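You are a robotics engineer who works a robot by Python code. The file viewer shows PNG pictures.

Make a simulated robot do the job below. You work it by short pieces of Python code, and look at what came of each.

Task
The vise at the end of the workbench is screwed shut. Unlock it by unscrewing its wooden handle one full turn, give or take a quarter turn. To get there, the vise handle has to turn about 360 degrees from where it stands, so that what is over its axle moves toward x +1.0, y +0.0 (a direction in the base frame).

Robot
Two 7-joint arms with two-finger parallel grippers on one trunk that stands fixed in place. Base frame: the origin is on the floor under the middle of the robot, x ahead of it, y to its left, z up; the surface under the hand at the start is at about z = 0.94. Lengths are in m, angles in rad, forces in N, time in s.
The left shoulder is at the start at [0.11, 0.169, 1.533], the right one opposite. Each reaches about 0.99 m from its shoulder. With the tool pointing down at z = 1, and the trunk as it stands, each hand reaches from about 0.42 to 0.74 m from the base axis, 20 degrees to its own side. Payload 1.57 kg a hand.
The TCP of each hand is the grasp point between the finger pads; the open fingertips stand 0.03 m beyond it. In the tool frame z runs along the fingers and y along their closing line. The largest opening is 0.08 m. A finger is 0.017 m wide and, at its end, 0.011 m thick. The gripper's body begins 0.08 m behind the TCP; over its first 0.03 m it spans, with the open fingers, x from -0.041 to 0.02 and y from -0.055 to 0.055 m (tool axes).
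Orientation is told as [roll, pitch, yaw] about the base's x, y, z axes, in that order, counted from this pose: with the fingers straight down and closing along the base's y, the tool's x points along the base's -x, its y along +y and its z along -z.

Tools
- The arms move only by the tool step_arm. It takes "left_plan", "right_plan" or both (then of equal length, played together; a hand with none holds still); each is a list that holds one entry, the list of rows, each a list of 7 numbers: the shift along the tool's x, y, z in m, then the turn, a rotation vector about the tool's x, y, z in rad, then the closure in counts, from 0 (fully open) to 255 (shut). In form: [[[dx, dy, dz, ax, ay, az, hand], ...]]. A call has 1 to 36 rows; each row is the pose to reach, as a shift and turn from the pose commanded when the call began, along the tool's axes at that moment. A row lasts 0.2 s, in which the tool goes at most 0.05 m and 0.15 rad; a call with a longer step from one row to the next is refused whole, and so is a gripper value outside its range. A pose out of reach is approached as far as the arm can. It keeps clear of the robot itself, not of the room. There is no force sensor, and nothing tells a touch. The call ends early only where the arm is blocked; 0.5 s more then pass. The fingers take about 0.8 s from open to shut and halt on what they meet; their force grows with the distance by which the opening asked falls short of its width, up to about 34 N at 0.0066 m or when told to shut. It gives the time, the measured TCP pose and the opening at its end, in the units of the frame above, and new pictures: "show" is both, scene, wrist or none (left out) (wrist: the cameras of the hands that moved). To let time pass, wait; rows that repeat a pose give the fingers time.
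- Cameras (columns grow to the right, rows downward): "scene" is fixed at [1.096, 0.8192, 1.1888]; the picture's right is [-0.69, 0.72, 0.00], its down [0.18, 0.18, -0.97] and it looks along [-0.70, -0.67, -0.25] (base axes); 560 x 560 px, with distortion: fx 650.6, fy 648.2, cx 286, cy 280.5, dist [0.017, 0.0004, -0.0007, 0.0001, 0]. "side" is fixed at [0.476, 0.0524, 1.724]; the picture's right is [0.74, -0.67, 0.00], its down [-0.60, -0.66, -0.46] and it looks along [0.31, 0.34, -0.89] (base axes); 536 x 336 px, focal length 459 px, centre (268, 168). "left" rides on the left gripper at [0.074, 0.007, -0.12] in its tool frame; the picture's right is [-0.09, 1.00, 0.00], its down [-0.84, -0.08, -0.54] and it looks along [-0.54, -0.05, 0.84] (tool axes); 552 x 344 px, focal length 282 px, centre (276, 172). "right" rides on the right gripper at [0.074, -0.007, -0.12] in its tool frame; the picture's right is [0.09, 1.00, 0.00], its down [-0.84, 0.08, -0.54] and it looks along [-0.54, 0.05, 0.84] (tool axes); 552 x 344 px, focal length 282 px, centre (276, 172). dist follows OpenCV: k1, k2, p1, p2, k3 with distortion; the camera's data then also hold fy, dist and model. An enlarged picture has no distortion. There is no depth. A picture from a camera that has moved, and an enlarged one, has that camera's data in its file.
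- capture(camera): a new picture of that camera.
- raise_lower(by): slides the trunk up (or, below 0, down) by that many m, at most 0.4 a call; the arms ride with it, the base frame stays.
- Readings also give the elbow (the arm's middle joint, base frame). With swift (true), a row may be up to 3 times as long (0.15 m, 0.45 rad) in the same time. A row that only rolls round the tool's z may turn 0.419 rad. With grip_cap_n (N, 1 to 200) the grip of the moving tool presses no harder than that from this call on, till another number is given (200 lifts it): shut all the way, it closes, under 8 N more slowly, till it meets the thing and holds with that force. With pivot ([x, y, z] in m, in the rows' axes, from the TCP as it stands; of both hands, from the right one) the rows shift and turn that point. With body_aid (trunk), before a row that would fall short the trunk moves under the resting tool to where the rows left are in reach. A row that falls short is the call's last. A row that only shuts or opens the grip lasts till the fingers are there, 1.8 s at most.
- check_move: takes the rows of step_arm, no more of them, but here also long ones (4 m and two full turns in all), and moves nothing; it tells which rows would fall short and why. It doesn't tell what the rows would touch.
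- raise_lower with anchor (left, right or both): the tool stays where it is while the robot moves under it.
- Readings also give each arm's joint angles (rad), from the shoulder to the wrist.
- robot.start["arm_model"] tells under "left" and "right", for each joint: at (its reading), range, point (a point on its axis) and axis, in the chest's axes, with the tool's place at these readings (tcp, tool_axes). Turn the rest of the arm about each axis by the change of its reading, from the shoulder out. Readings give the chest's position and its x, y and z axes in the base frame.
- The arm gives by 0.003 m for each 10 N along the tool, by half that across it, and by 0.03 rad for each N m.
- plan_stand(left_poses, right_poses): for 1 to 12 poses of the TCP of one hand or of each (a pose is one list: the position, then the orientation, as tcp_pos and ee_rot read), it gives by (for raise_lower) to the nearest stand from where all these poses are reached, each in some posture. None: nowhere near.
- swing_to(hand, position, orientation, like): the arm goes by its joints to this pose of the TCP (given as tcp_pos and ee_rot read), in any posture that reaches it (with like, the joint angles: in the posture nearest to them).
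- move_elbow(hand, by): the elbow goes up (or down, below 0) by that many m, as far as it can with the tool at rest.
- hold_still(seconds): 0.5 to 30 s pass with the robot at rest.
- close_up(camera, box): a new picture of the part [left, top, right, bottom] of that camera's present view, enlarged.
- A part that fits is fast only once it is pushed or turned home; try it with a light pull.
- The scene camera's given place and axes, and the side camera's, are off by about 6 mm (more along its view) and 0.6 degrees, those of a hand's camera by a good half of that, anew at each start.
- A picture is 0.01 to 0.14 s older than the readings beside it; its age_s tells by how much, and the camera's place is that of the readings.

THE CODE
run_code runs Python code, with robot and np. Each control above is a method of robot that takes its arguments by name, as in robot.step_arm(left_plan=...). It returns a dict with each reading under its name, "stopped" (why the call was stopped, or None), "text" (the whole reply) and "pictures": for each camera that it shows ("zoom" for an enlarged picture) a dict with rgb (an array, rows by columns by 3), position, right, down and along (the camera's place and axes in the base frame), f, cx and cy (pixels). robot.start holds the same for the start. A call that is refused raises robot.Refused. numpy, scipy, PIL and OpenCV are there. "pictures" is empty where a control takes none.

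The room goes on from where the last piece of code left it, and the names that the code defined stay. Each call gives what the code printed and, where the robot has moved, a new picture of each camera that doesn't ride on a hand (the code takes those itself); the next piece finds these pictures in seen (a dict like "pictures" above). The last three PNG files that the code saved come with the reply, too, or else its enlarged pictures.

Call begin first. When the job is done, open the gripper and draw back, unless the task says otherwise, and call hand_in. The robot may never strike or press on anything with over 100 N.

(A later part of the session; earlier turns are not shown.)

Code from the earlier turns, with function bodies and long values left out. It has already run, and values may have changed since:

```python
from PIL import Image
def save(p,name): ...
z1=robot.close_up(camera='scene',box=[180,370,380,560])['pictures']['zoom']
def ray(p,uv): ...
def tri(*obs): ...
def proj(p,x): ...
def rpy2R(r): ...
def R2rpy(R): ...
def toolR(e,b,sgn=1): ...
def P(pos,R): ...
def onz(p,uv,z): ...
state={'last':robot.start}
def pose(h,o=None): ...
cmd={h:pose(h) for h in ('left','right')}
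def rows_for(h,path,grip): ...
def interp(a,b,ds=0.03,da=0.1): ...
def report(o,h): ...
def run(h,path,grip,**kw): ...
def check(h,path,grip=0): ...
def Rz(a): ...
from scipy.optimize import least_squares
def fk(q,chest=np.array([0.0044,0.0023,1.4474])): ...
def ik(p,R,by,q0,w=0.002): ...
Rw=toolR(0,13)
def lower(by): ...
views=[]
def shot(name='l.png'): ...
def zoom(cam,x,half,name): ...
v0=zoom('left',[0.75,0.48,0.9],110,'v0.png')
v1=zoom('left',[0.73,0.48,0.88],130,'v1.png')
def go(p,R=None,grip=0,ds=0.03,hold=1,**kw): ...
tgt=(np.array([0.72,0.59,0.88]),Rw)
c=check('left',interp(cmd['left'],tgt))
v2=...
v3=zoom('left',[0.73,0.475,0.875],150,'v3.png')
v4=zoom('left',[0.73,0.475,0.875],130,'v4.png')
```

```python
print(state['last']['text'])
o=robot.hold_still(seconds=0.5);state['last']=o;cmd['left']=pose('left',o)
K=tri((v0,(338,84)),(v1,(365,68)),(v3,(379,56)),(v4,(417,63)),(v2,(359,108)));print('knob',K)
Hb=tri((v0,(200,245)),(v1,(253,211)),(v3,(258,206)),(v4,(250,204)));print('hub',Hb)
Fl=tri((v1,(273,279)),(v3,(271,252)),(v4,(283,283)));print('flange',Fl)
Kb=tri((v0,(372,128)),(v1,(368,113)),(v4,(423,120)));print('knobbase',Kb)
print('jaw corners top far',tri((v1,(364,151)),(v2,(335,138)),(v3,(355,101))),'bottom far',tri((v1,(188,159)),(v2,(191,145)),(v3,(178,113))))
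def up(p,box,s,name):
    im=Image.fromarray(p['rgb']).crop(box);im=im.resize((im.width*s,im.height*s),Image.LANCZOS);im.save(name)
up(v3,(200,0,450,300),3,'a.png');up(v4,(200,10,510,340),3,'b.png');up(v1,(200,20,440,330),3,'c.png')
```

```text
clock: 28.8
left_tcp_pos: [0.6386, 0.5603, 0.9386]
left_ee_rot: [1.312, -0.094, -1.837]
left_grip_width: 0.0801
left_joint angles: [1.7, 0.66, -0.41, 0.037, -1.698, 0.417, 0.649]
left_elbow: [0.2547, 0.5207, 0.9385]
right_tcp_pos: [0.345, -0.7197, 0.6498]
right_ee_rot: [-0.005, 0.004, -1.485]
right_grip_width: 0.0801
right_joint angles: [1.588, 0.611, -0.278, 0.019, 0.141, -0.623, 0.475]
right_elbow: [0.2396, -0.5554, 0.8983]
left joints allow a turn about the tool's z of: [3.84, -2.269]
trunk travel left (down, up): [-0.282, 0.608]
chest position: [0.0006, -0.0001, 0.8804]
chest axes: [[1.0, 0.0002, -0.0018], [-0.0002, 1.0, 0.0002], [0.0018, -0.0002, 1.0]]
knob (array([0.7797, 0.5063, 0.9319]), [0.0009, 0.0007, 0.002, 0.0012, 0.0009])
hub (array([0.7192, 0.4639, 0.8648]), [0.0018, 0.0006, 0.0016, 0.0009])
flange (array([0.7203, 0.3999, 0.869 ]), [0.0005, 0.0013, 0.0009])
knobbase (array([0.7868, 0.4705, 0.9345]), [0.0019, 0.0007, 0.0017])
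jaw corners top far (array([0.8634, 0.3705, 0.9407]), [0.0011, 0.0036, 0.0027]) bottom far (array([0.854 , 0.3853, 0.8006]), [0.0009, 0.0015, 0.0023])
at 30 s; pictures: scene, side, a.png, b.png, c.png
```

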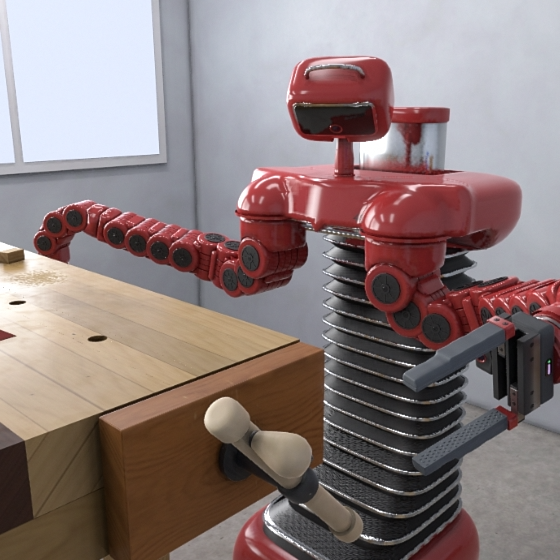

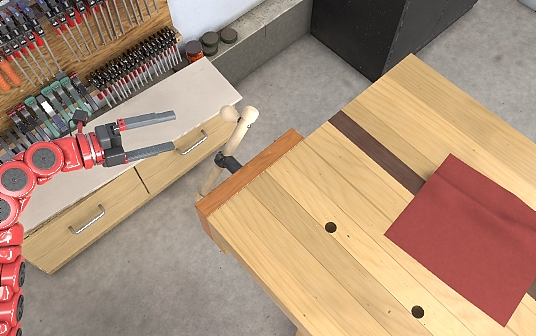

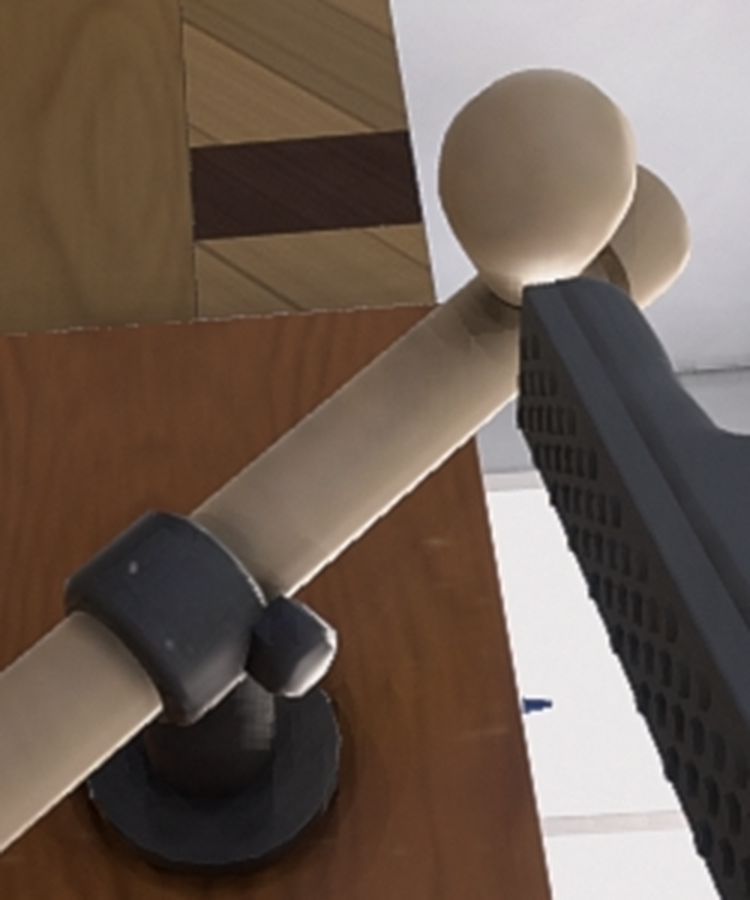

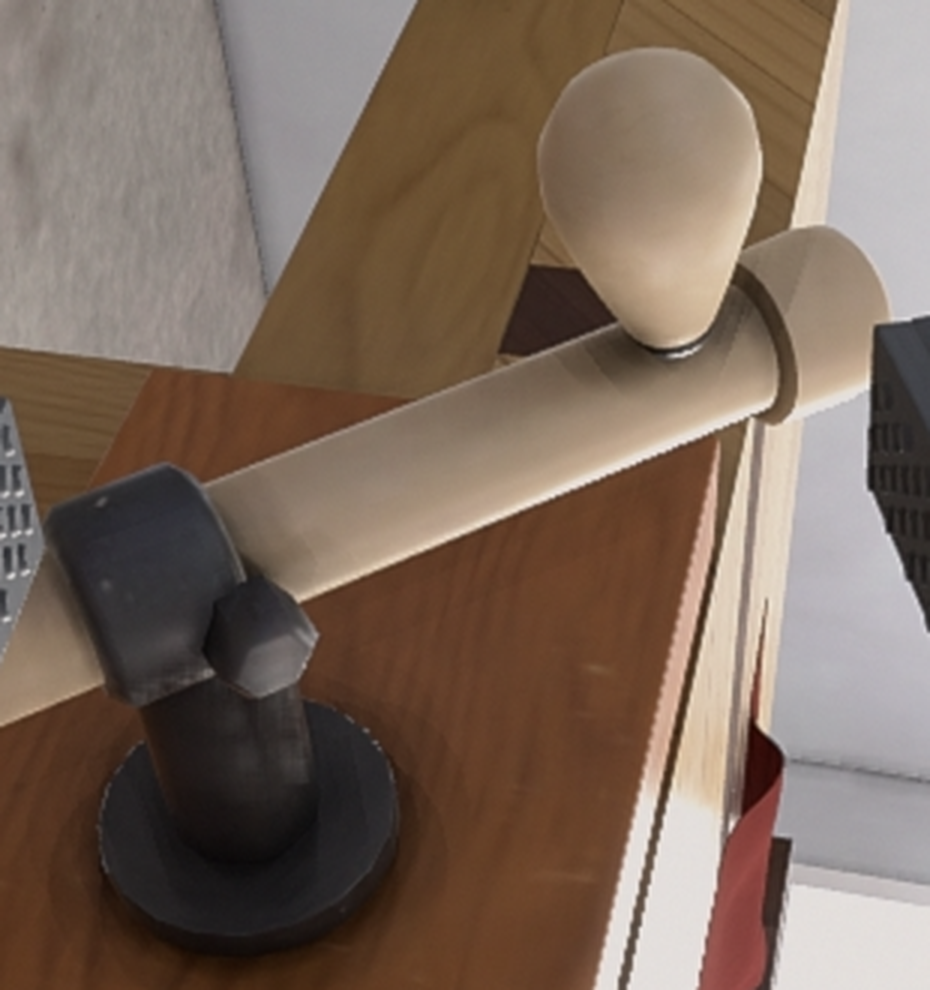

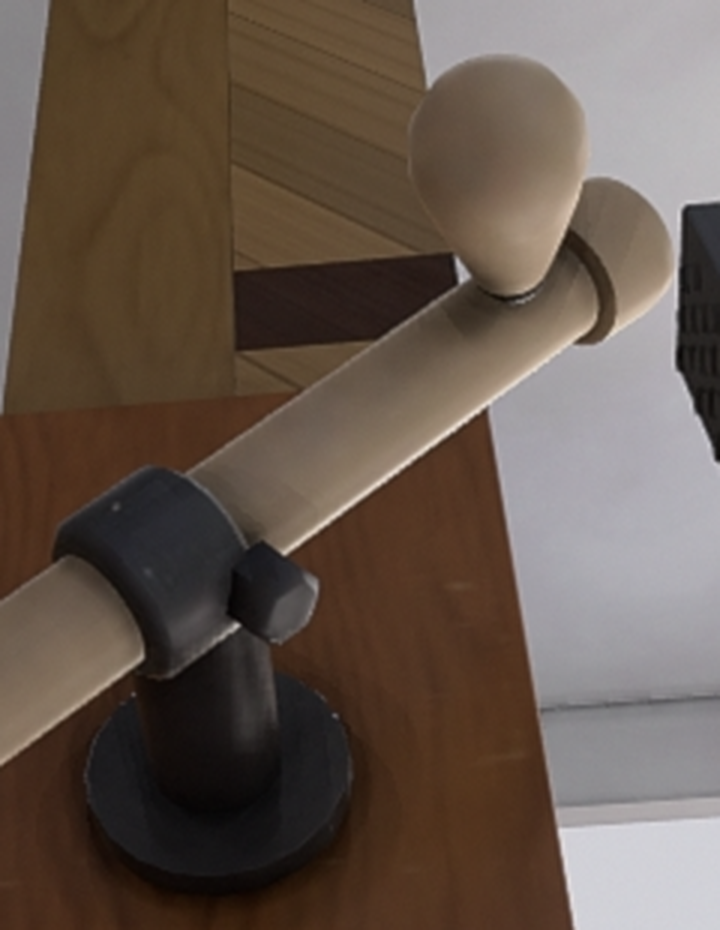

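```python
Cc=np.array([0.7193,0.509,0.865]);rad=0.090;th0=np.radians(41.9)
def knob(th): return Cc+rad*np.array([np.sin(th),0,np.cos(th)])
for b in (13,15,17):
    Rg=toolR(0,b);off=-0.011*Rg[:,2]
    g=knob(th0)+off
    pre=g-0.07*Rg[:,2]
    path=[(pre,Rg),(g,Rg)]+[(knob(th0+t)+off+[0,0.005*t/6.28,0],Rg) for t in np.radians(np.arange(12,361,12))]
    print(b,g);check('left',path)
```

```text
13 [0.7687 0.5115 0.932 ]
every row is in reach
15 [0.7688 0.5118 0.932 ]
every row is in reach
17 [0.7689 0.5122 0.932 ]
every row is in reach
at 30 s; pictures: scene, side
```

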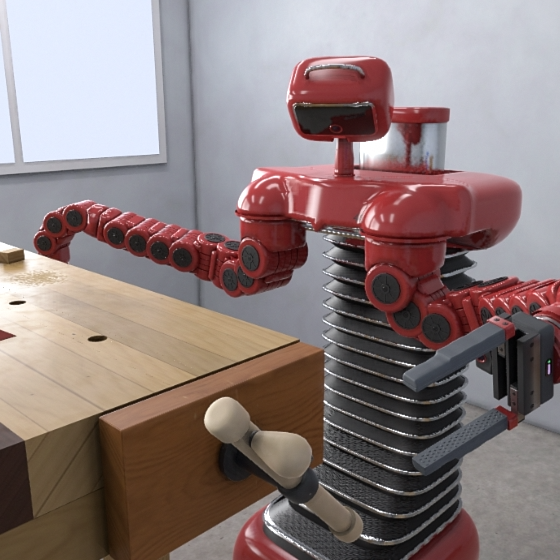

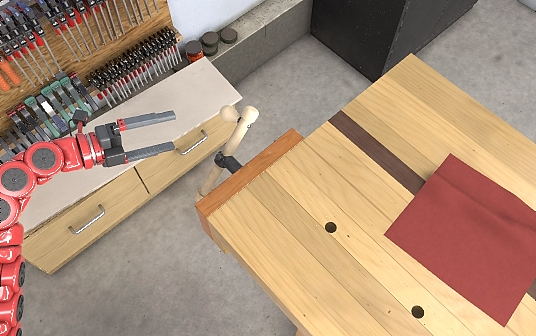

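```python
Rg=toolR(0,15);off=-0.011*Rg[:,2]
g=knob(th0)+off;pre=g-0.07*Rg[:,2]
o=go(pre,Rg,ds=0.015,hold=3);print(o['text'])
shot();v5=zoom('left',knob(th0),150,'v5.png')
print('pred',proj(v5,K[0]))
```

```text
stopped None | tcp [0.7025 0.5298 0.9317] rot [ 1.573 -0.001 -1.832] grip 0.0801 | err [ 0.0013 -0.0002 -0.0003] [-0.0015 -0.0019  0.0006]
   q [1.543, 0.529, -0.421, 0.12, -1.876, 0.346, 0.583] elbow [0.3106, 0.5027, 0.8466] chest z 0.881
clock: 32.1
left_tcp_pos: [0.7025, 0.5298, 0.9317]
left_ee_rot: [1.573, -0.001, -1.832]
left_grip_width: 0.0801
left_joint angles: [1.543, 0.529, -0.421, 0.12, -1.876, 0.346, 0.583]
left_elbow: [0.3106, 0.5027, 0.8466]
right_tcp_pos: [0.3451, -0.7202, 0.6495]
right_ee_rot: [-0.005, 0.004, -1.485]
right_grip_width: 0.0801
right_joint angles: [1.59, 0.614, -0.278, 0.012, 0.148, -0.618, 0.473]
right_elbow: [0.2384, -0.5561, 0.9033]
left joints allow a turn about the tool's z of: [3.665, -2.793]
trunk travel left (down, up): [-0.282, 0.608]
chest position: [0.0026, -0.0, 0.881]
chest axes: [[1.0, 0.0, -0.002], [0.0, 1.0, 0.0002], [0.002, -0.0002, 1.0]]
view 3 [0.6053 0.6315 0.9385]
pred [277.1586 177.5279]
at 32 s; pictures: scene, side, l.png, v5.png
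```

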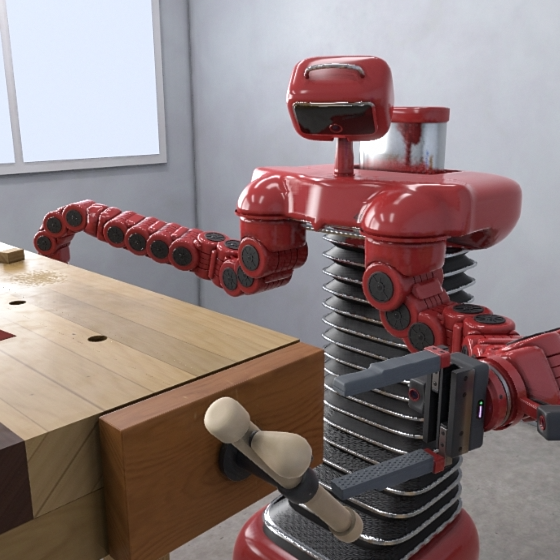

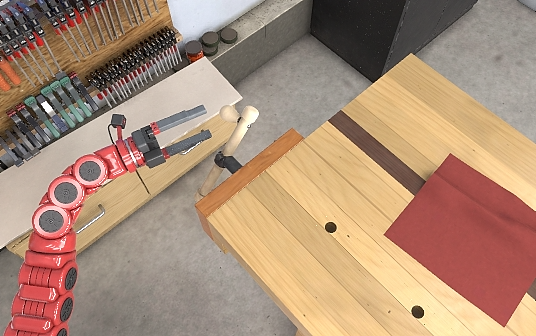

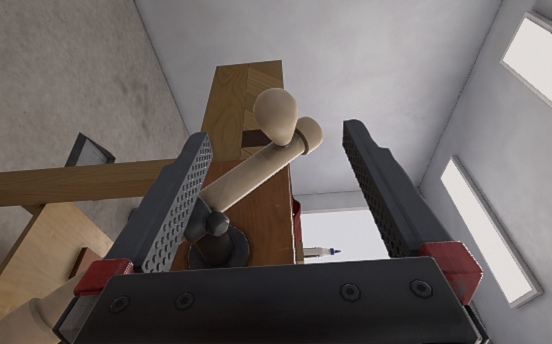

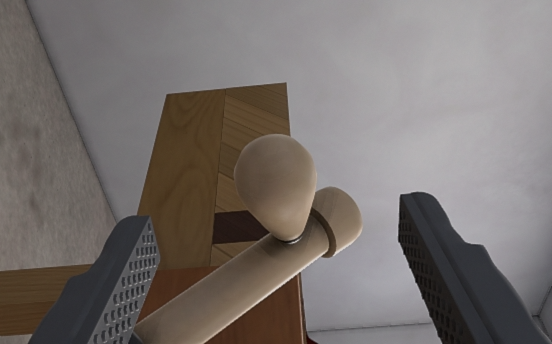

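```python
p,R=pose('left');L=views[-1]
for sx in (0.0085,-0.0085):
    for sy in (-0.04,0.04): print(sx,sy,proj(L,p+R@np.array([sx,sy,0.03])))
cmd['left']=(cmd['left'][0]+[0.001,0,0],cmd['left'][1])
o=go(g,Rg,ds=0.012,hold=3)
shot();s1=zoom('side',knob(th0)+[-0.05,0,0],75,'s1.png');s2=zoom('scene',knob(th0)+[-0.04,0,-0.02],130,'s2.png')
```

```text
0.0085 -0.04 [205.9569 130.7529]
0.0085 0.04 [345.2944 119.0606]
-0.0085 -0.04 [212.2173 156.1948]
-0.0085 0.04 [344.1138 145.7716]
stopped None | tcp [0.7687 0.5098 0.9325] rot [ 1.573 -0.001 -1.832] grip 0.0801 | err [-0.0001 -0.002   0.0005] [-0.0015 -0.0019  0.0006]
   q [1.267, 0.569, -0.305, 0.063, -1.761, 0.314, 0.452] elbow [0.3626, 0.4845, 0.8723] chest z 0.881
view 4 [0.6705 0.6115 0.9393]
at 34 s; pictures: scene, side, l.png, s1.png, s2.png
```

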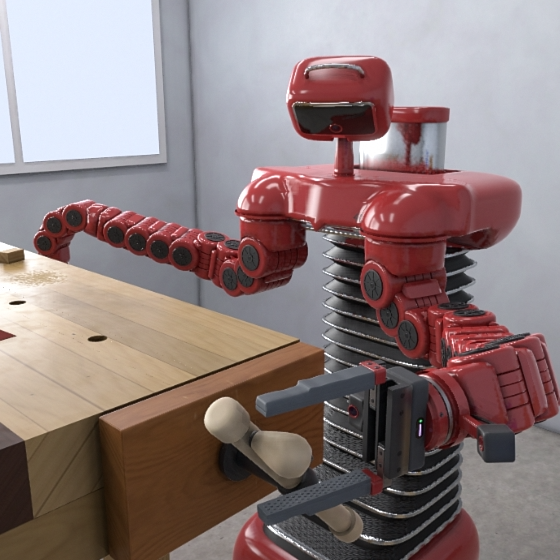

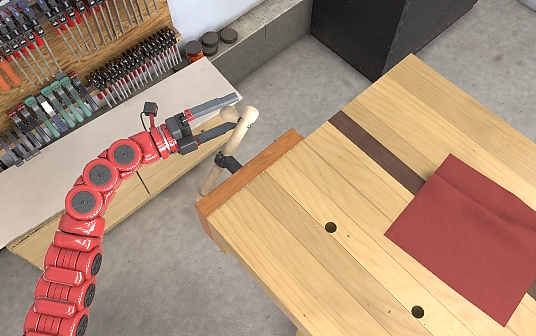

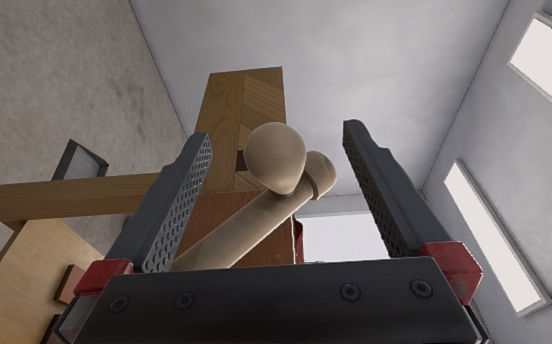

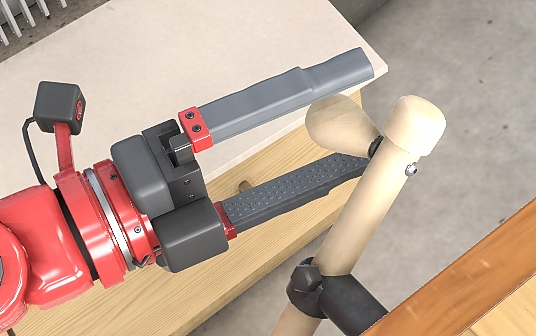

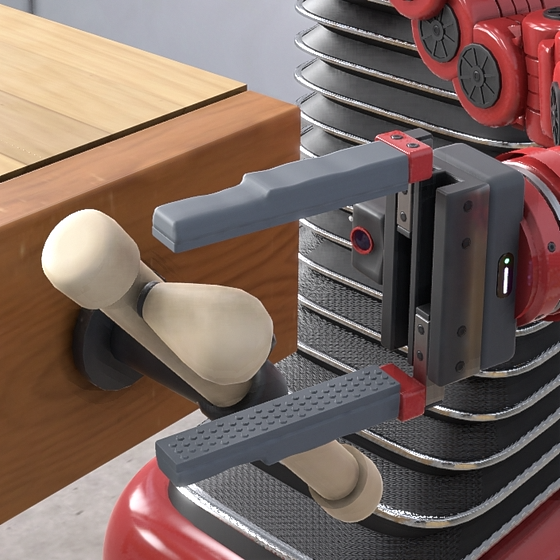

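```python
p,R=pose('left')
ft=tri((s1,(368,64)),(s2,(164,229)));kk=tri((s1,(333,122)),(s2,(228,337)))
true_ft=p+R@np.array([0,0.0455,0.03])
print(ft,true_ft,kk)
kc=kk[0]+true_ft-ft[0];print('knob corrected',kc,'in tool',R.T@(kc-p))
K2=tri((v0,(338,84)),(v1,(365,68)),(v3,(379,56)),(v4,(417,63)),(v2,(359,108)),(v5,(275.5,175)),(views[-1],(275,153)));print(K2,R.T@(K2[0]-p))
hb=tri((s1,(314,290)),(z1,(330,338)));print('hub',hb,hb[0]+true_ft-ft[0])
```

```text
(array([0.7963, 0.5014, 0.9791]), [0.0027, 0.0027]) [0.7976 0.5021 0.9781] (array([0.7746, 0.5111, 0.9331]), [0.0025, 0.0025])
knob corrected [0.7759 0.5119 0.9321] in tool [ 0.0039 -0.0004  0.0064]
(array([0.7797, 0.5066, 0.9319]), [0.001, 0.0005, 0.0022, 0.0011, 0.0007, 0.001, 0.0006]) [-0.0003 -0.0006  0.0115]
hub (array([0.7165, 0.4662, 0.8622]), [0.0014, 0.0014]) [0.7178 0.467  0.8612]
at 34 s; pictures: none, as the robot has not moved
```

```python
cmd['left']=(cmd['left'][0]+[0,-0.002,0],cmd['left'][1])
o=go(g+[0,0.0005,0],Rg,hold=2)
o=run('left',[cmd['left']]*6,[60,110,150,200,255,255],grip_cap_n=30)
o=robot.hold_still(seconds=1.0);state['last']=o;report(o,'left')
shot();s1=zoom('side',knob(th0)+[-0.05,0,0],75,'s1.png');s2=zoom('scene',knob(th0)+[-0.04,0,-0.02],130,'s2.png')
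```

```text
stopped None | tcp [0.7687 0.5133 0.9311] rot [ 1.573  0.    -1.832] grip 0.0801 | err [-0.0001  0.001  -0.0009] [-0.0006 -0.0021  0.0006]
   q [1.248, 0.569, -0.29, 0.061, -1.754, 0.318, 0.442] elbow [0.3646, 0.4879, 0.8729] chest z 0.881
stopped None | tcp [0.7685 0.5131 0.9312] rot [ 1.57   0.001 -1.832] grip 0.033 | err [-0.0003  0.0008 -0.0008] [0.0012 0.0005 0.0006]
   q [1.248, 0.571, -0.29, 0.059, -1.754, 0.318, 0.44] elbow [0.3646, 0.4888, 0.8709] chest z 0.881
stopped None | tcp [0.7686 0.5131 0.9311] rot [ 1.57   0.002 -1.832] grip 0.033 | err [-0.0002  0.0008 -0.0009] [0.0021 0.0003 0.0006]
   q [1.248, 0.571, -0.29, 0.059, -1.752, 0.318, 0.438] elbow [0.3659, 0.4902, 0.8707] chest z 0.881
view 5 [0.6709 0.6152 0.9401]
at 38 s; pictures: scene, side, l.png, s1.png, s2.png
```

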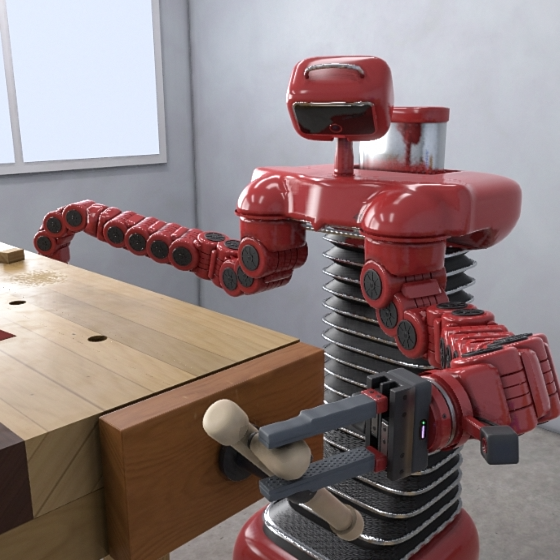

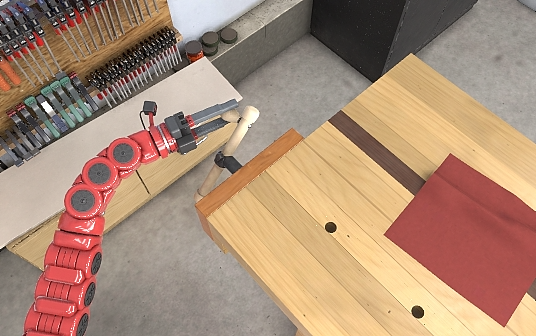

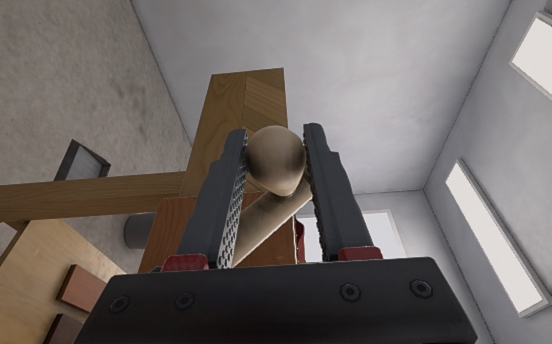

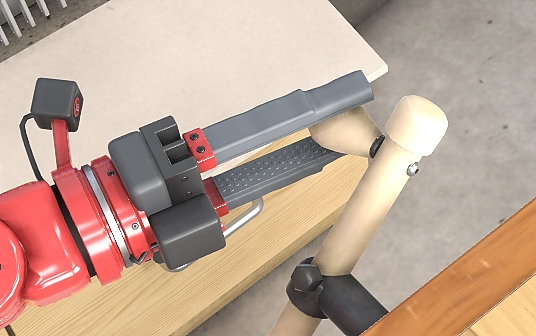

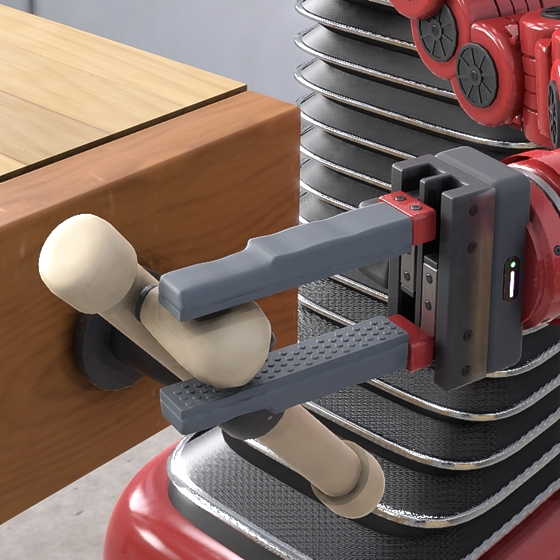

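```python
ths=np.radians(42.6);g0=cmd['left'][0].copy();turned=0.0;dy=0.0
log=[]
def arc(to,step=4,dyto=None,hold=2):
    global turned,dy
    dyto=dy if dyto is None else dyto
    n=int(np.ceil(abs(to-turned)/step))
    path=[(g0+knob(ths+np.radians(turned+(to-turned)*k/n))-knob(ths)+[0,dy+(dyto-dy)*k/n,0],Rg) for k in range(1,n+1)]
    path+=[path[-1]]*hold
    o=run('left',path,255)
    p,R=pose('left',o);kn=p+R@np.array([0,0,0.011])-Cc
    print('   asked',to,'angle from hand',(np.degrees(np.arctan2(kn[0],kn[2]))-41.9)%360,'radius',np.hypot(kn[0],kn[2]))
    if np.linalg.norm(p-path[-1][0])>0.005: print(o['text'])
    turned=to;dy=dyto;log.append((to,p,R))
    return o
def look():
    global s1,s2
    shot();s1=zoom('side',[0.71,0.49,0.865],75,'s1.png');s2=zoom('scene',[0.72,0.49,0.87],140,'s2.png')
arc(24,step=3);look()
```

```text
stopped None | tcp [0.7902 0.5114 0.9014] rot [ 1.564  0.007 -1.831] grip 0.033 | err [-0.0003 -0.0009 -0.0001] [0.0085 0.0048 0.0016]
   q [1.11, 0.56, -0.216, 0.042, -1.726, 0.318, 0.328] elbow [0.3854, 0.4802, 0.8572] chest z 0.881
   asked 24 angle from hand 24.084796808900244 radius 0.08925580868839697
view 6 [0.6936 0.6137 0.9104]
at 40 s; pictures: scene, side, l.png, s1.png, s2.png
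```

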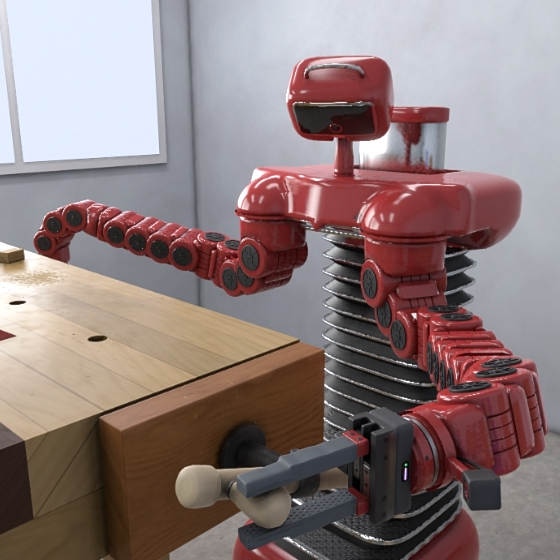

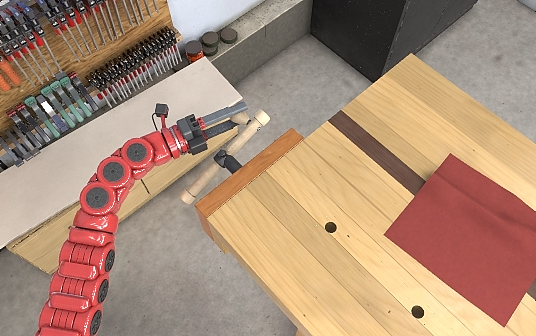

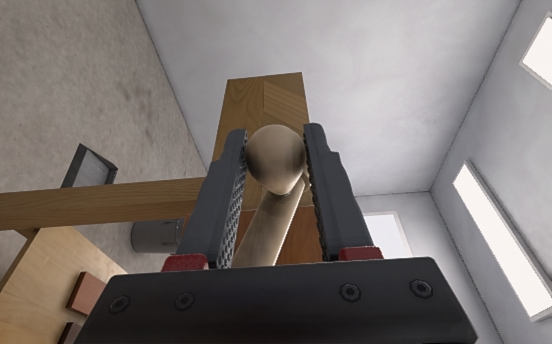

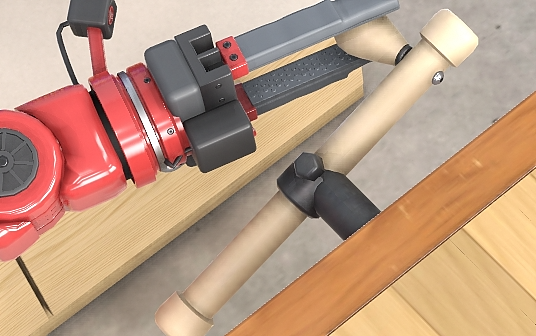

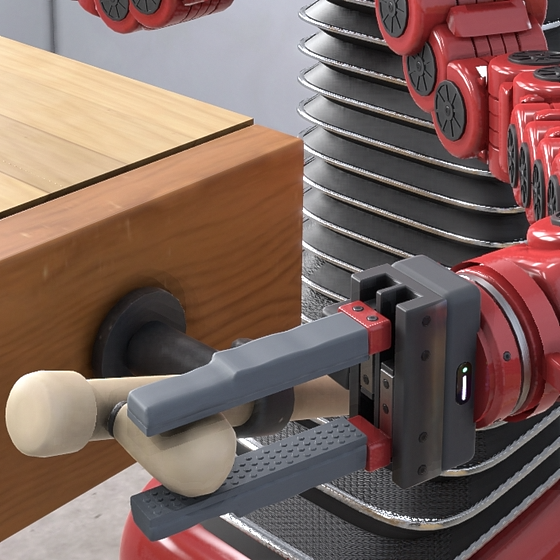

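```python
arc(48,step=3,dyto=0.001);look()
```

```text
stopped None | tcp [0.7978 0.5137 0.8661] rot [ 1.567  0.009 -1.836] grip 0.033 | err [-0.0001  0.0004  0.0013] [ 0.0097  0.0013 -0.0034]
   q [1.04, 0.536, -0.176, 0.044, -1.709, 0.323, 0.251] elbow [0.3952, 0.4734, 0.8331] chest z 0.881
   asked 48 angle from hand 47.419647041338216 radius 0.08912173558769884
view 7 [0.6995 0.6153 0.8752]
at 42 s; pictures: scene, side, l.png, s1.png, s2.png
```

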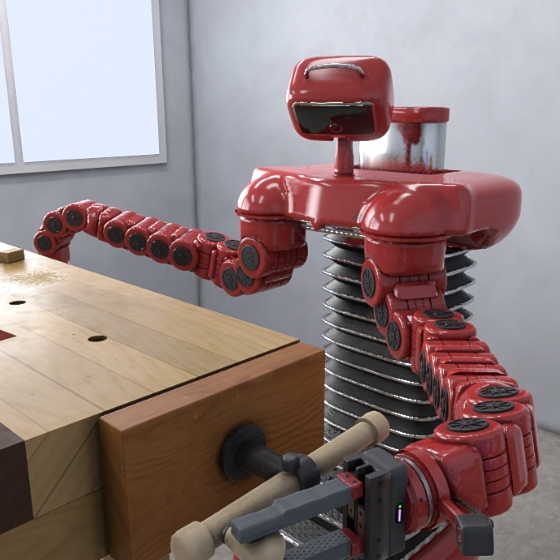

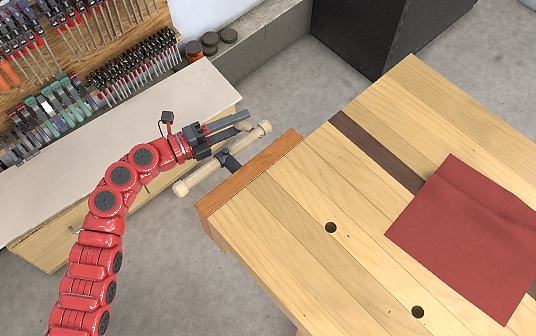

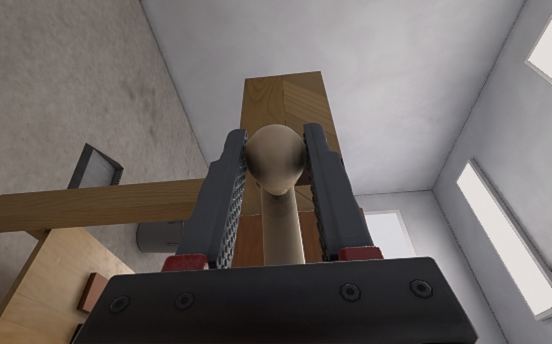

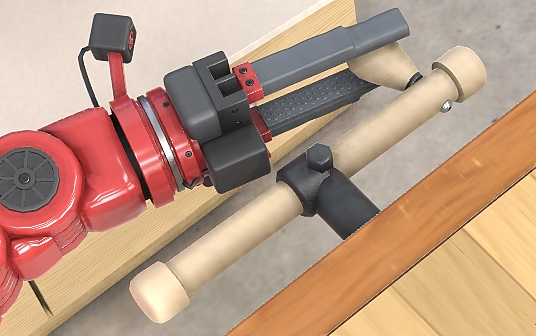

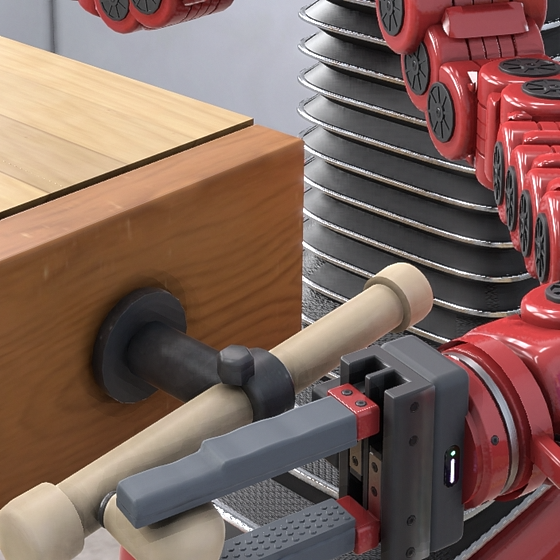

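```python
s2_48=s2;s1_48=s1
arc(100,step=4,dyto=0.0015);look()
```

```text
stopped None | tcp [0.7615 0.5134 0.7991] rot [ 1.581  0.007 -1.835] grip 0.0325 | err [-0.001  -0.0004  0.0049] [ 0.0041 -0.0117 -0.0024]
   q [1.171, 0.428, -0.241, 0.136, -1.871, 0.344, 0.319] elbow [0.3654, 0.4717, 0.7473] chest z 0.8811
   asked 100 angle from hand 99.34084387336628 radius 0.08436660218759369
view 8 [0.6649 0.6152 0.8058]
at 45 s; pictures: scene, side, l.png, s1.png, s2.png
```

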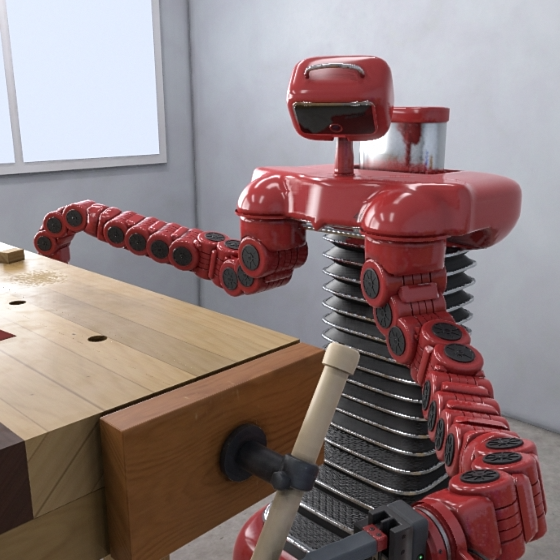

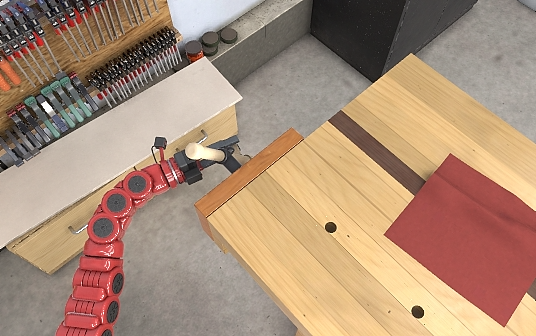

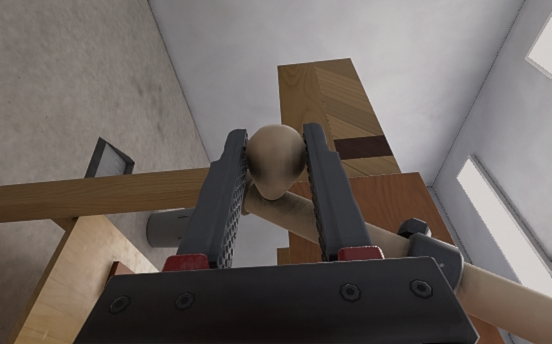

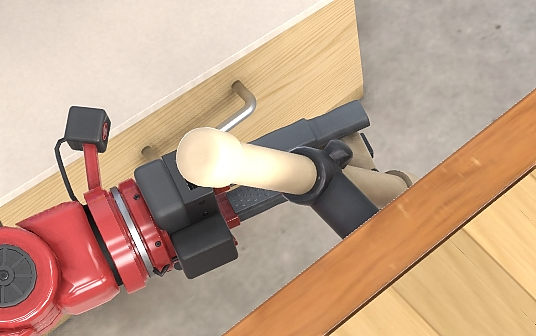

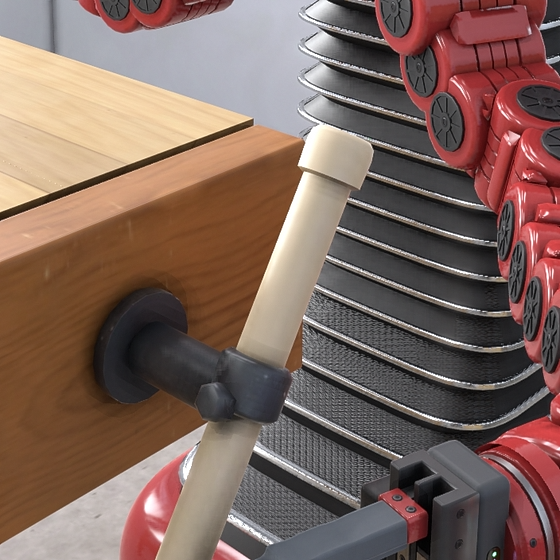

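```python
def ony(p,uv,y):
    o,d=ray(p,uv);return o+d*(y-o[1])/d[1]
v8=robot.close_up(camera='left',box=[225,110,552,315])['pictures']['zoom'];save(v8,'v8.png')
print({k:w for k,w in v8.items() if k!='rgb'})
for y in (0.464,0.468):
    print('y',y)
    for v,uv in ((v0,(200,245)),(v1,(253,211)),(v3,(258,206)),(v4,(250,204)),(views[8],(436,262))): print(ony(v,uv,y))
print('cap',tri((s2,(338,157)),(s1,(208,157))),'hub',tri((s2,(256,386)),(s1,(308,177))))
print('48: caps',tri((s2_48,(400,296)),(s1_48,(158,292))),tri((s2_48,(35,525)),(s1_48,(459,74))))
for t,p,R in log: print(t,p+R@[0,0,0.011])
```

```text
{'position': array([0.6649, 0.6152, 0.8058]), 'right': array([-0.0355, -0.0921,  0.9951]), 'down': array([-0.7417, -0.665 , -0.088 ]), 'along': array([ 0.6699, -0.7411, -0.0447]), 'f': 473.8, 'cx': 88.9, 'cy': 104.0, 'age_s': 0.038}
y 0.464
[0.7211 0.464  0.8653]
[0.7189 0.464  0.8654]
[0.7175 0.464  0.8641]
[0.7192 0.464  0.8638]
[0.7271 0.464  0.8797]
y 0.468
[0.7173 0.468  0.8691]
[0.7152 0.468  0.8659]
[0.7153 0.468  0.8643]
[0.7158 0.468  0.8659]
[0.7254 0.468  0.8777]
cap (array([0.6601, 0.467 , 0.9681]), [0.0025, 0.0025]) hub (array([0.7172, 0.4677, 0.8756]), [0.0036, 0.0036])
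48: caps (array([0.6067, 0.4659, 0.8776]), [0.0027, 0.0027]) (array([0.8363, 0.464 , 0.8663]), [0.0018, 0.0018])
24 [0.8008 0.5086 0.9013]
48 [0.8084 0.5108 0.8661]
100 [0.7721 0.5105 0.7992]
at 45 s; pictures: v8.png
```

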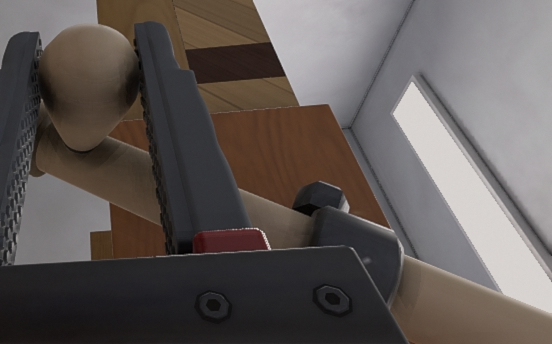

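```python
import cv2
Cc=np.array([0.7228,0.509,0.869]);rad=0.0842;TH0=42.1
ytcp=cmd['left'][0][1];turned=102.7
def tcp_at(t,y):
    p=knob(np.radians(TH0+t))-0.011*Rg[:,2];p[1]=y;return p
def arc(to,step=4,yto=None,hold=2):
    global turned,ytcp
    yto=ytcp if yto is None else yto
    n=max(1,int(np.ceil(abs(to-turned)/step)))
    path=[(tcp_at(turned+(to-turned)*k/n,ytcp+(yto-ytcp)*k/n),Rg) for k in range(1,n+1)]
    path+=[path[-1]]*hold
    o=run('left',path,255)
    p,R=pose('left',o);kn=p+R@np.array([0,0,0.011])-Cc
    print('   asked',to,'angle from hand',(np.degrees(np.arctan2(kn[0],kn[2]))-TH0)%360,'radius',np.hypot(kn[0],kn[2]))
    if np.linalg.norm(p-path[-1][0])>0.005: print(o['text'])
    turned=to;ytcp=yto;log.append((to,p,R))
    return o
arc(104,hold=3)
def jaw_shift():
    z=robot.close_up(camera='scene',box=[180,370,380,560])['pictures']['zoom']
    a=cv2.cvtColor(z1['rgb'],cv2.COLOR_RGB2GRAY).astype('float32');b=cv2.cvtColor(z['rgb'],cv2.COLOR_RGB2GRAY).astype('float32')
    x0,y0,x1,y1=5,330,110,500
    T=a[y0:y1,x0:x1];res=cv2.matchTemplate(b[y0-20:y1+30,0:x1+40],T,cv2.TM_CCOEFF_NORMED)
    _,mx,_,loc=cv2.minMaxLoc(res)
    X=ony(z1,(60,420),0.39);d=proj(z1,X+[0,0.001,0])-proj(z1,X)
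    s=np.array([loc[0]-x0,loc[1]-20]);print('jaw shift px',s,round(mx,3),'mm',s@d/(d@d),d)
    return z
zz=jaw_shift();save(zz,'zz.png')
```

```text
stopped None | tcp [0.7608 0.5121 0.7975] rot [ 1.575  0.002 -1.834] grip 0.0325 | err [ 0.0017 -0.0017 -0.0016] [ 0.0008 -0.0046 -0.0014]
   q [1.18, 0.426, -0.246, 0.141, -1.892, 0.346, 0.342] elbow [0.3649, 0.4723, 0.745] chest z 0.8812
   asked 104 angle from hand 103.66648079069884 radius 0.08642711984335533
jaw shift px [1 3] 0.998 mm 1.100316096863652 [1.8867 1.2469]
at 46 s; pictures: scene, side, zz.png
```

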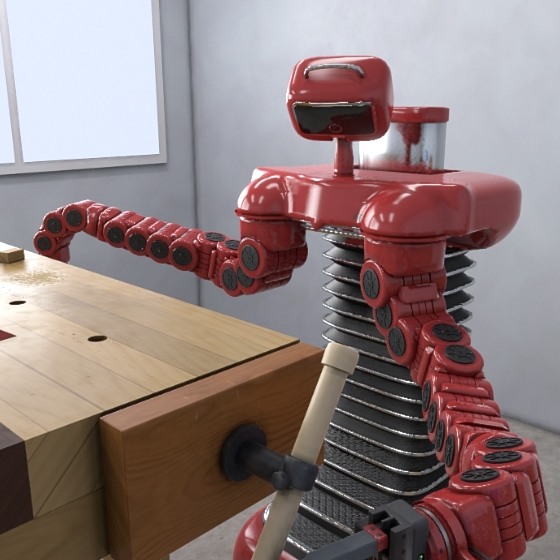

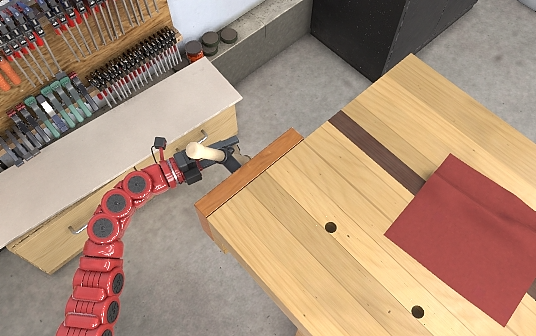

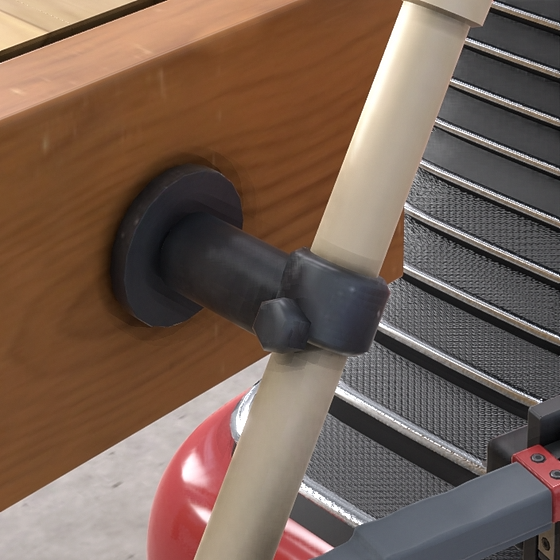

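```python
Cc=np.array([0.7225,0.509,0.868]);rad=0.0852;TH0=42.0
arc(135,step=4,yto=ytcp+0.0002);arc(165,step=4,yto=ytcp+0.0003);look()
```

```text
stopped None | tcp [0.7168 0.5136 0.7851] rot [ 1.578 -0.004 -1.836] grip 0.0325 | err [ 0.0005 -0.0004  0.0022] [-0.0057 -0.0059 -0.0034]
   q [1.218, 0.356, -0.25, 0.229, -2.012, 0.398, 0.487] elbow [0.3393, 0.4609, 0.7064] chest z 0.8814
   asked 135 angle from hand 134.60359969742024 radius 0.08296648723707495
stopped None | tcp [0.677  0.5143 0.7945] rot [ 1.576 -0.009 -1.833] grip 0.0328 | err [ 0.0038 -0.      0.0024] [-0.01   -0.0027 -0.0004]
   q [1.232, 0.319, -0.232, 0.297, -2.04, 0.445, 0.625] elbow [0.3182, 0.4583, 0.69] chest z 0.8813
   asked 165 angle from hand 163.40177652182717 radius 0.0813029714284384
view 9 [0.5779 0.6164 0.7988]
at 51 s; pictures: scene, side, l.png, s1.png, s2.png
```

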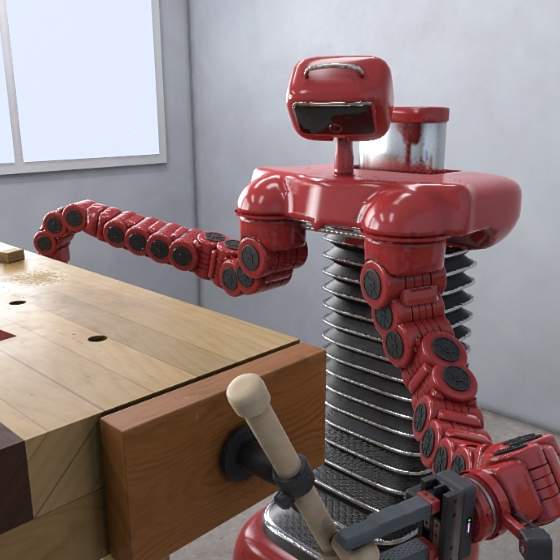

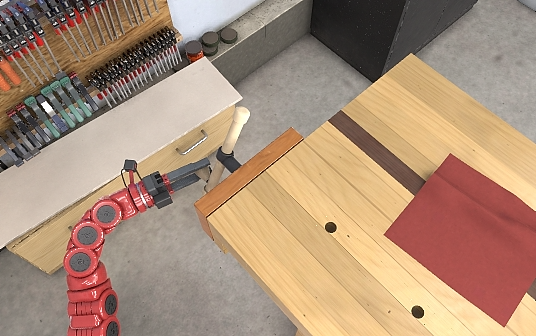

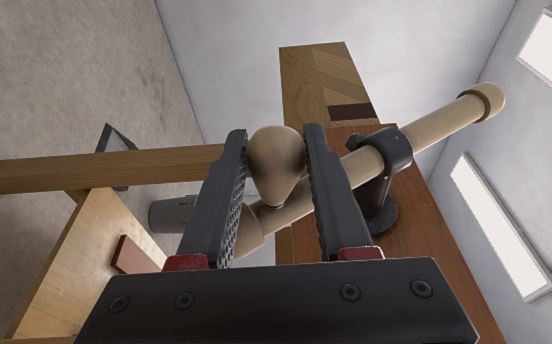

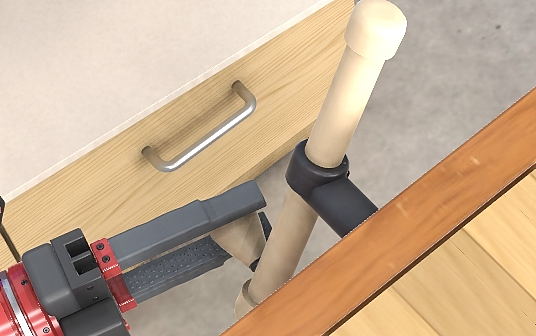

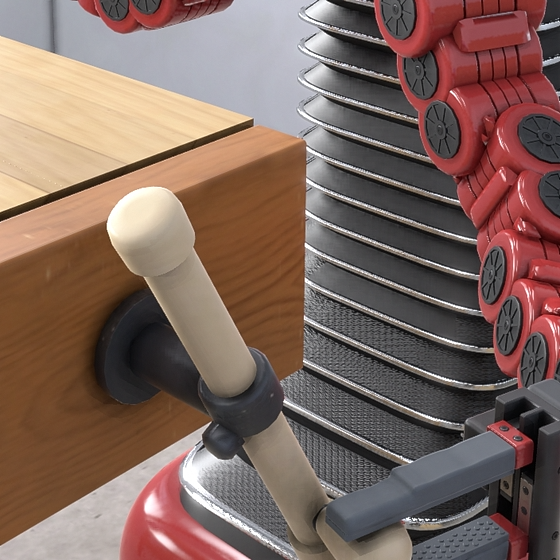

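```python
def refit():
    global Cc,rad
    Pn=np.array([[0.7792,0.9311]]+[(p+R@[0,0,0.011])[[0,2]] for t,p,R in log])
    s=least_squares(lambda v:np.hypot(Pn[:,0]-v[0],Pn[:,1]-v[1])-v[2],[0.72,0.868,0.085])
    print('fit',s.x,s.fun);return s.x
f=refit();Cc=np.array([f[0],0.509,f[1]]);rad=f[2]
p,R=pose('left');kn=p+R@[0,0,0.011]-Cc
TH0=np.degrees(np.arctan2(0.7792-Cc[0],0.9311-Cc[2]))-0.8
turned=(np.degrees(np.arctan2(kn[0],kn[2]))-TH0)%360;print(TH0,turned)
arc(198,step=4,yto=ytcp+0.0003);arc(230,step=4,yto=ytcp+0.0003);look()
```

```text
fit [0.7261 0.8674 0.0825] [ 0.0004 -0.0004 -0.0002 -0.0002  0.0008 -0.0002 -0.0001]
39.00214856757836 168.85699845726324
stopped None | tcp [0.6465 0.5156 0.8199] rot [ 1.568 -0.01  -1.837] grip 0.0328 | err [ 0.0002  0.001  -0.0026] [-0.0089  0.0053 -0.0044]
   q [1.255, 0.316, -0.22, 0.332, -2.032, 0.476, 0.742] elbow [0.3037, 0.4672, 0.696] chest z 0.8805
   asked 198 angle from hand 196.43880553222502 radius 0.08380635344621284
stopped None | tcp [0.6323 0.5163 0.8652] rot [ 1.574 -0.006 -1.834] grip 0.0328 | err [-0.0007  0.0014 -0.0008] [-0.0066 -0.0015 -0.0014]
   q [1.269, 0.34, -0.213, 0.346, -2.018, 0.489, 0.859] elbow [0.2986, 0.479, 0.7236] chest z 0.8808
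   asked 230 angle from hand 229.50151018427277 radius 0.08323768362340403
view 10 [0.5338 0.6176 0.8701]
at 55 s; pictures: scene, side, l.png, s1.png, s2.png
```

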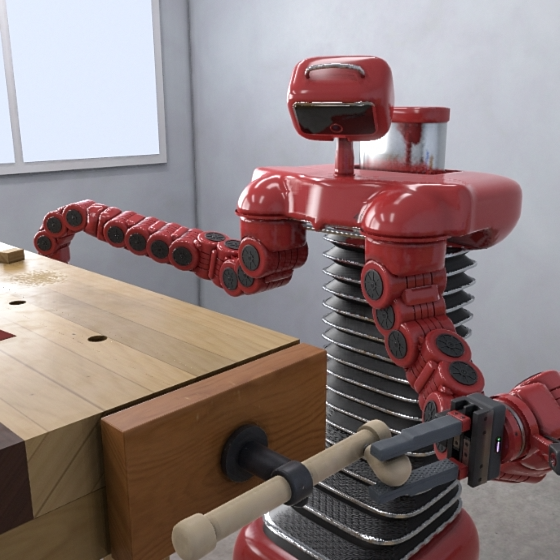

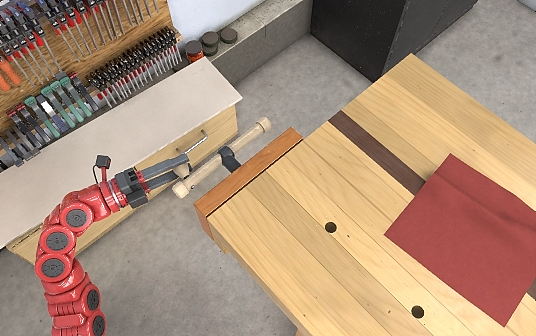

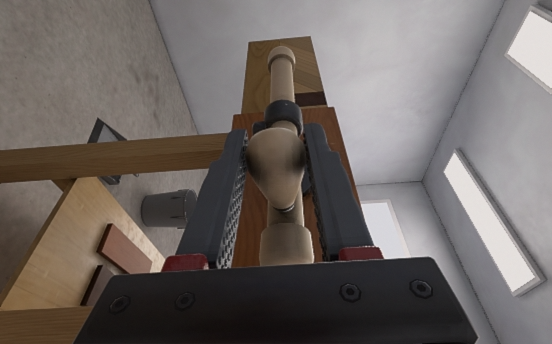

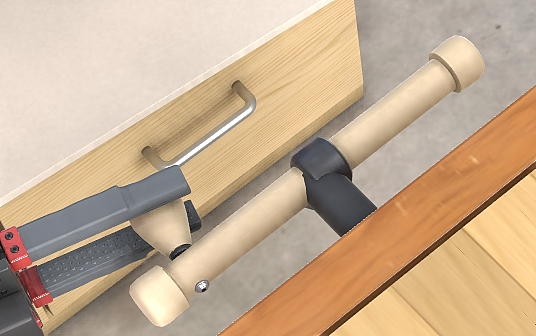

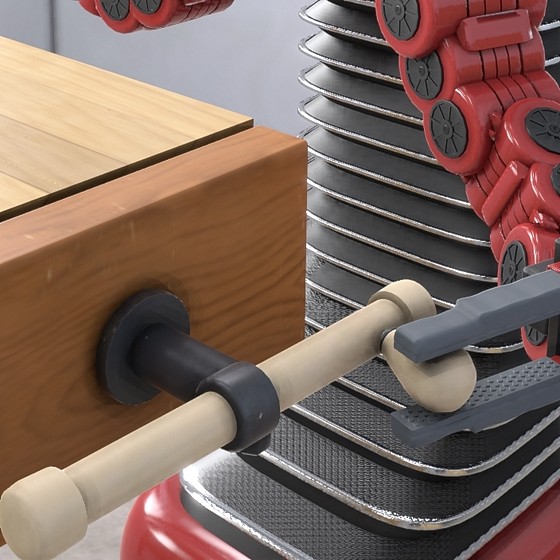

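```python
f=refit();Cc=np.array([f[0],0.509,f[1]]);rad=f[2]
arc(262,step=4,yto=ytcp+0.0004);arc(294,step=4,yto=ytcp+0.0004);arc(325,step=4,yto=ytcp+0.0004);look()
```

```text
fit [0.7256 0.8676 0.0829] [ 0.0002 -0.0004 -0.     -0.0002  0.0008 -0.0004 -0.0005  0.0006 -0.0001]
stopped None | tcp [0.643  0.5153 0.9103] rot [ 1.575 -0.007 -1.832] grip 0.0325 | err [-0.001 -0.     0.   ] [-0.0078 -0.0023  0.0006]
   q [1.253, 0.387, -0.206, 0.325, -2.014, 0.475, 0.922] elbow [0.3089, 0.491, 0.7633] chest z 0.8808
   asked 262 angle from hand 261.7094899404684 radius 0.08371678518332668
stopped None | tcp [0.6777 0.517  0.9429] rot [ 1.574  0.    -1.833] grip 0.0323 | err [0.0003 0.0013 0.0015] [-0.0008 -0.0031 -0.0004]
   q [1.288, 0.443, -0.258, 0.262, -2.042, 0.435, 0.867] elbow [0.3242, 0.4939, 0.8086] chest z 0.8835
   asked 294 angle from hand 294.6730208691339 radius 0.08406237964374805
stopped None | tcp [0.7207 0.5177 0.9513] rot [ 1.571  0.01  -1.832] grip 0.0323 | err [-0.0001  0.0016  0.0011] [ 0.0096 -0.0028  0.0006]
   q [1.23, 0.497, -0.243, 0.187, -1.967, 0.387, 0.738] elbow [0.346, 0.494, 0.8371] chest z 0.8834
   asked 325 angle from hand 324.9099324454494 radius 0.0839071449514769
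view 11 [0.6248 0.6189 0.9582]
at 61 s; pictures: scene, side, l.png, s1.png, s2.png
```

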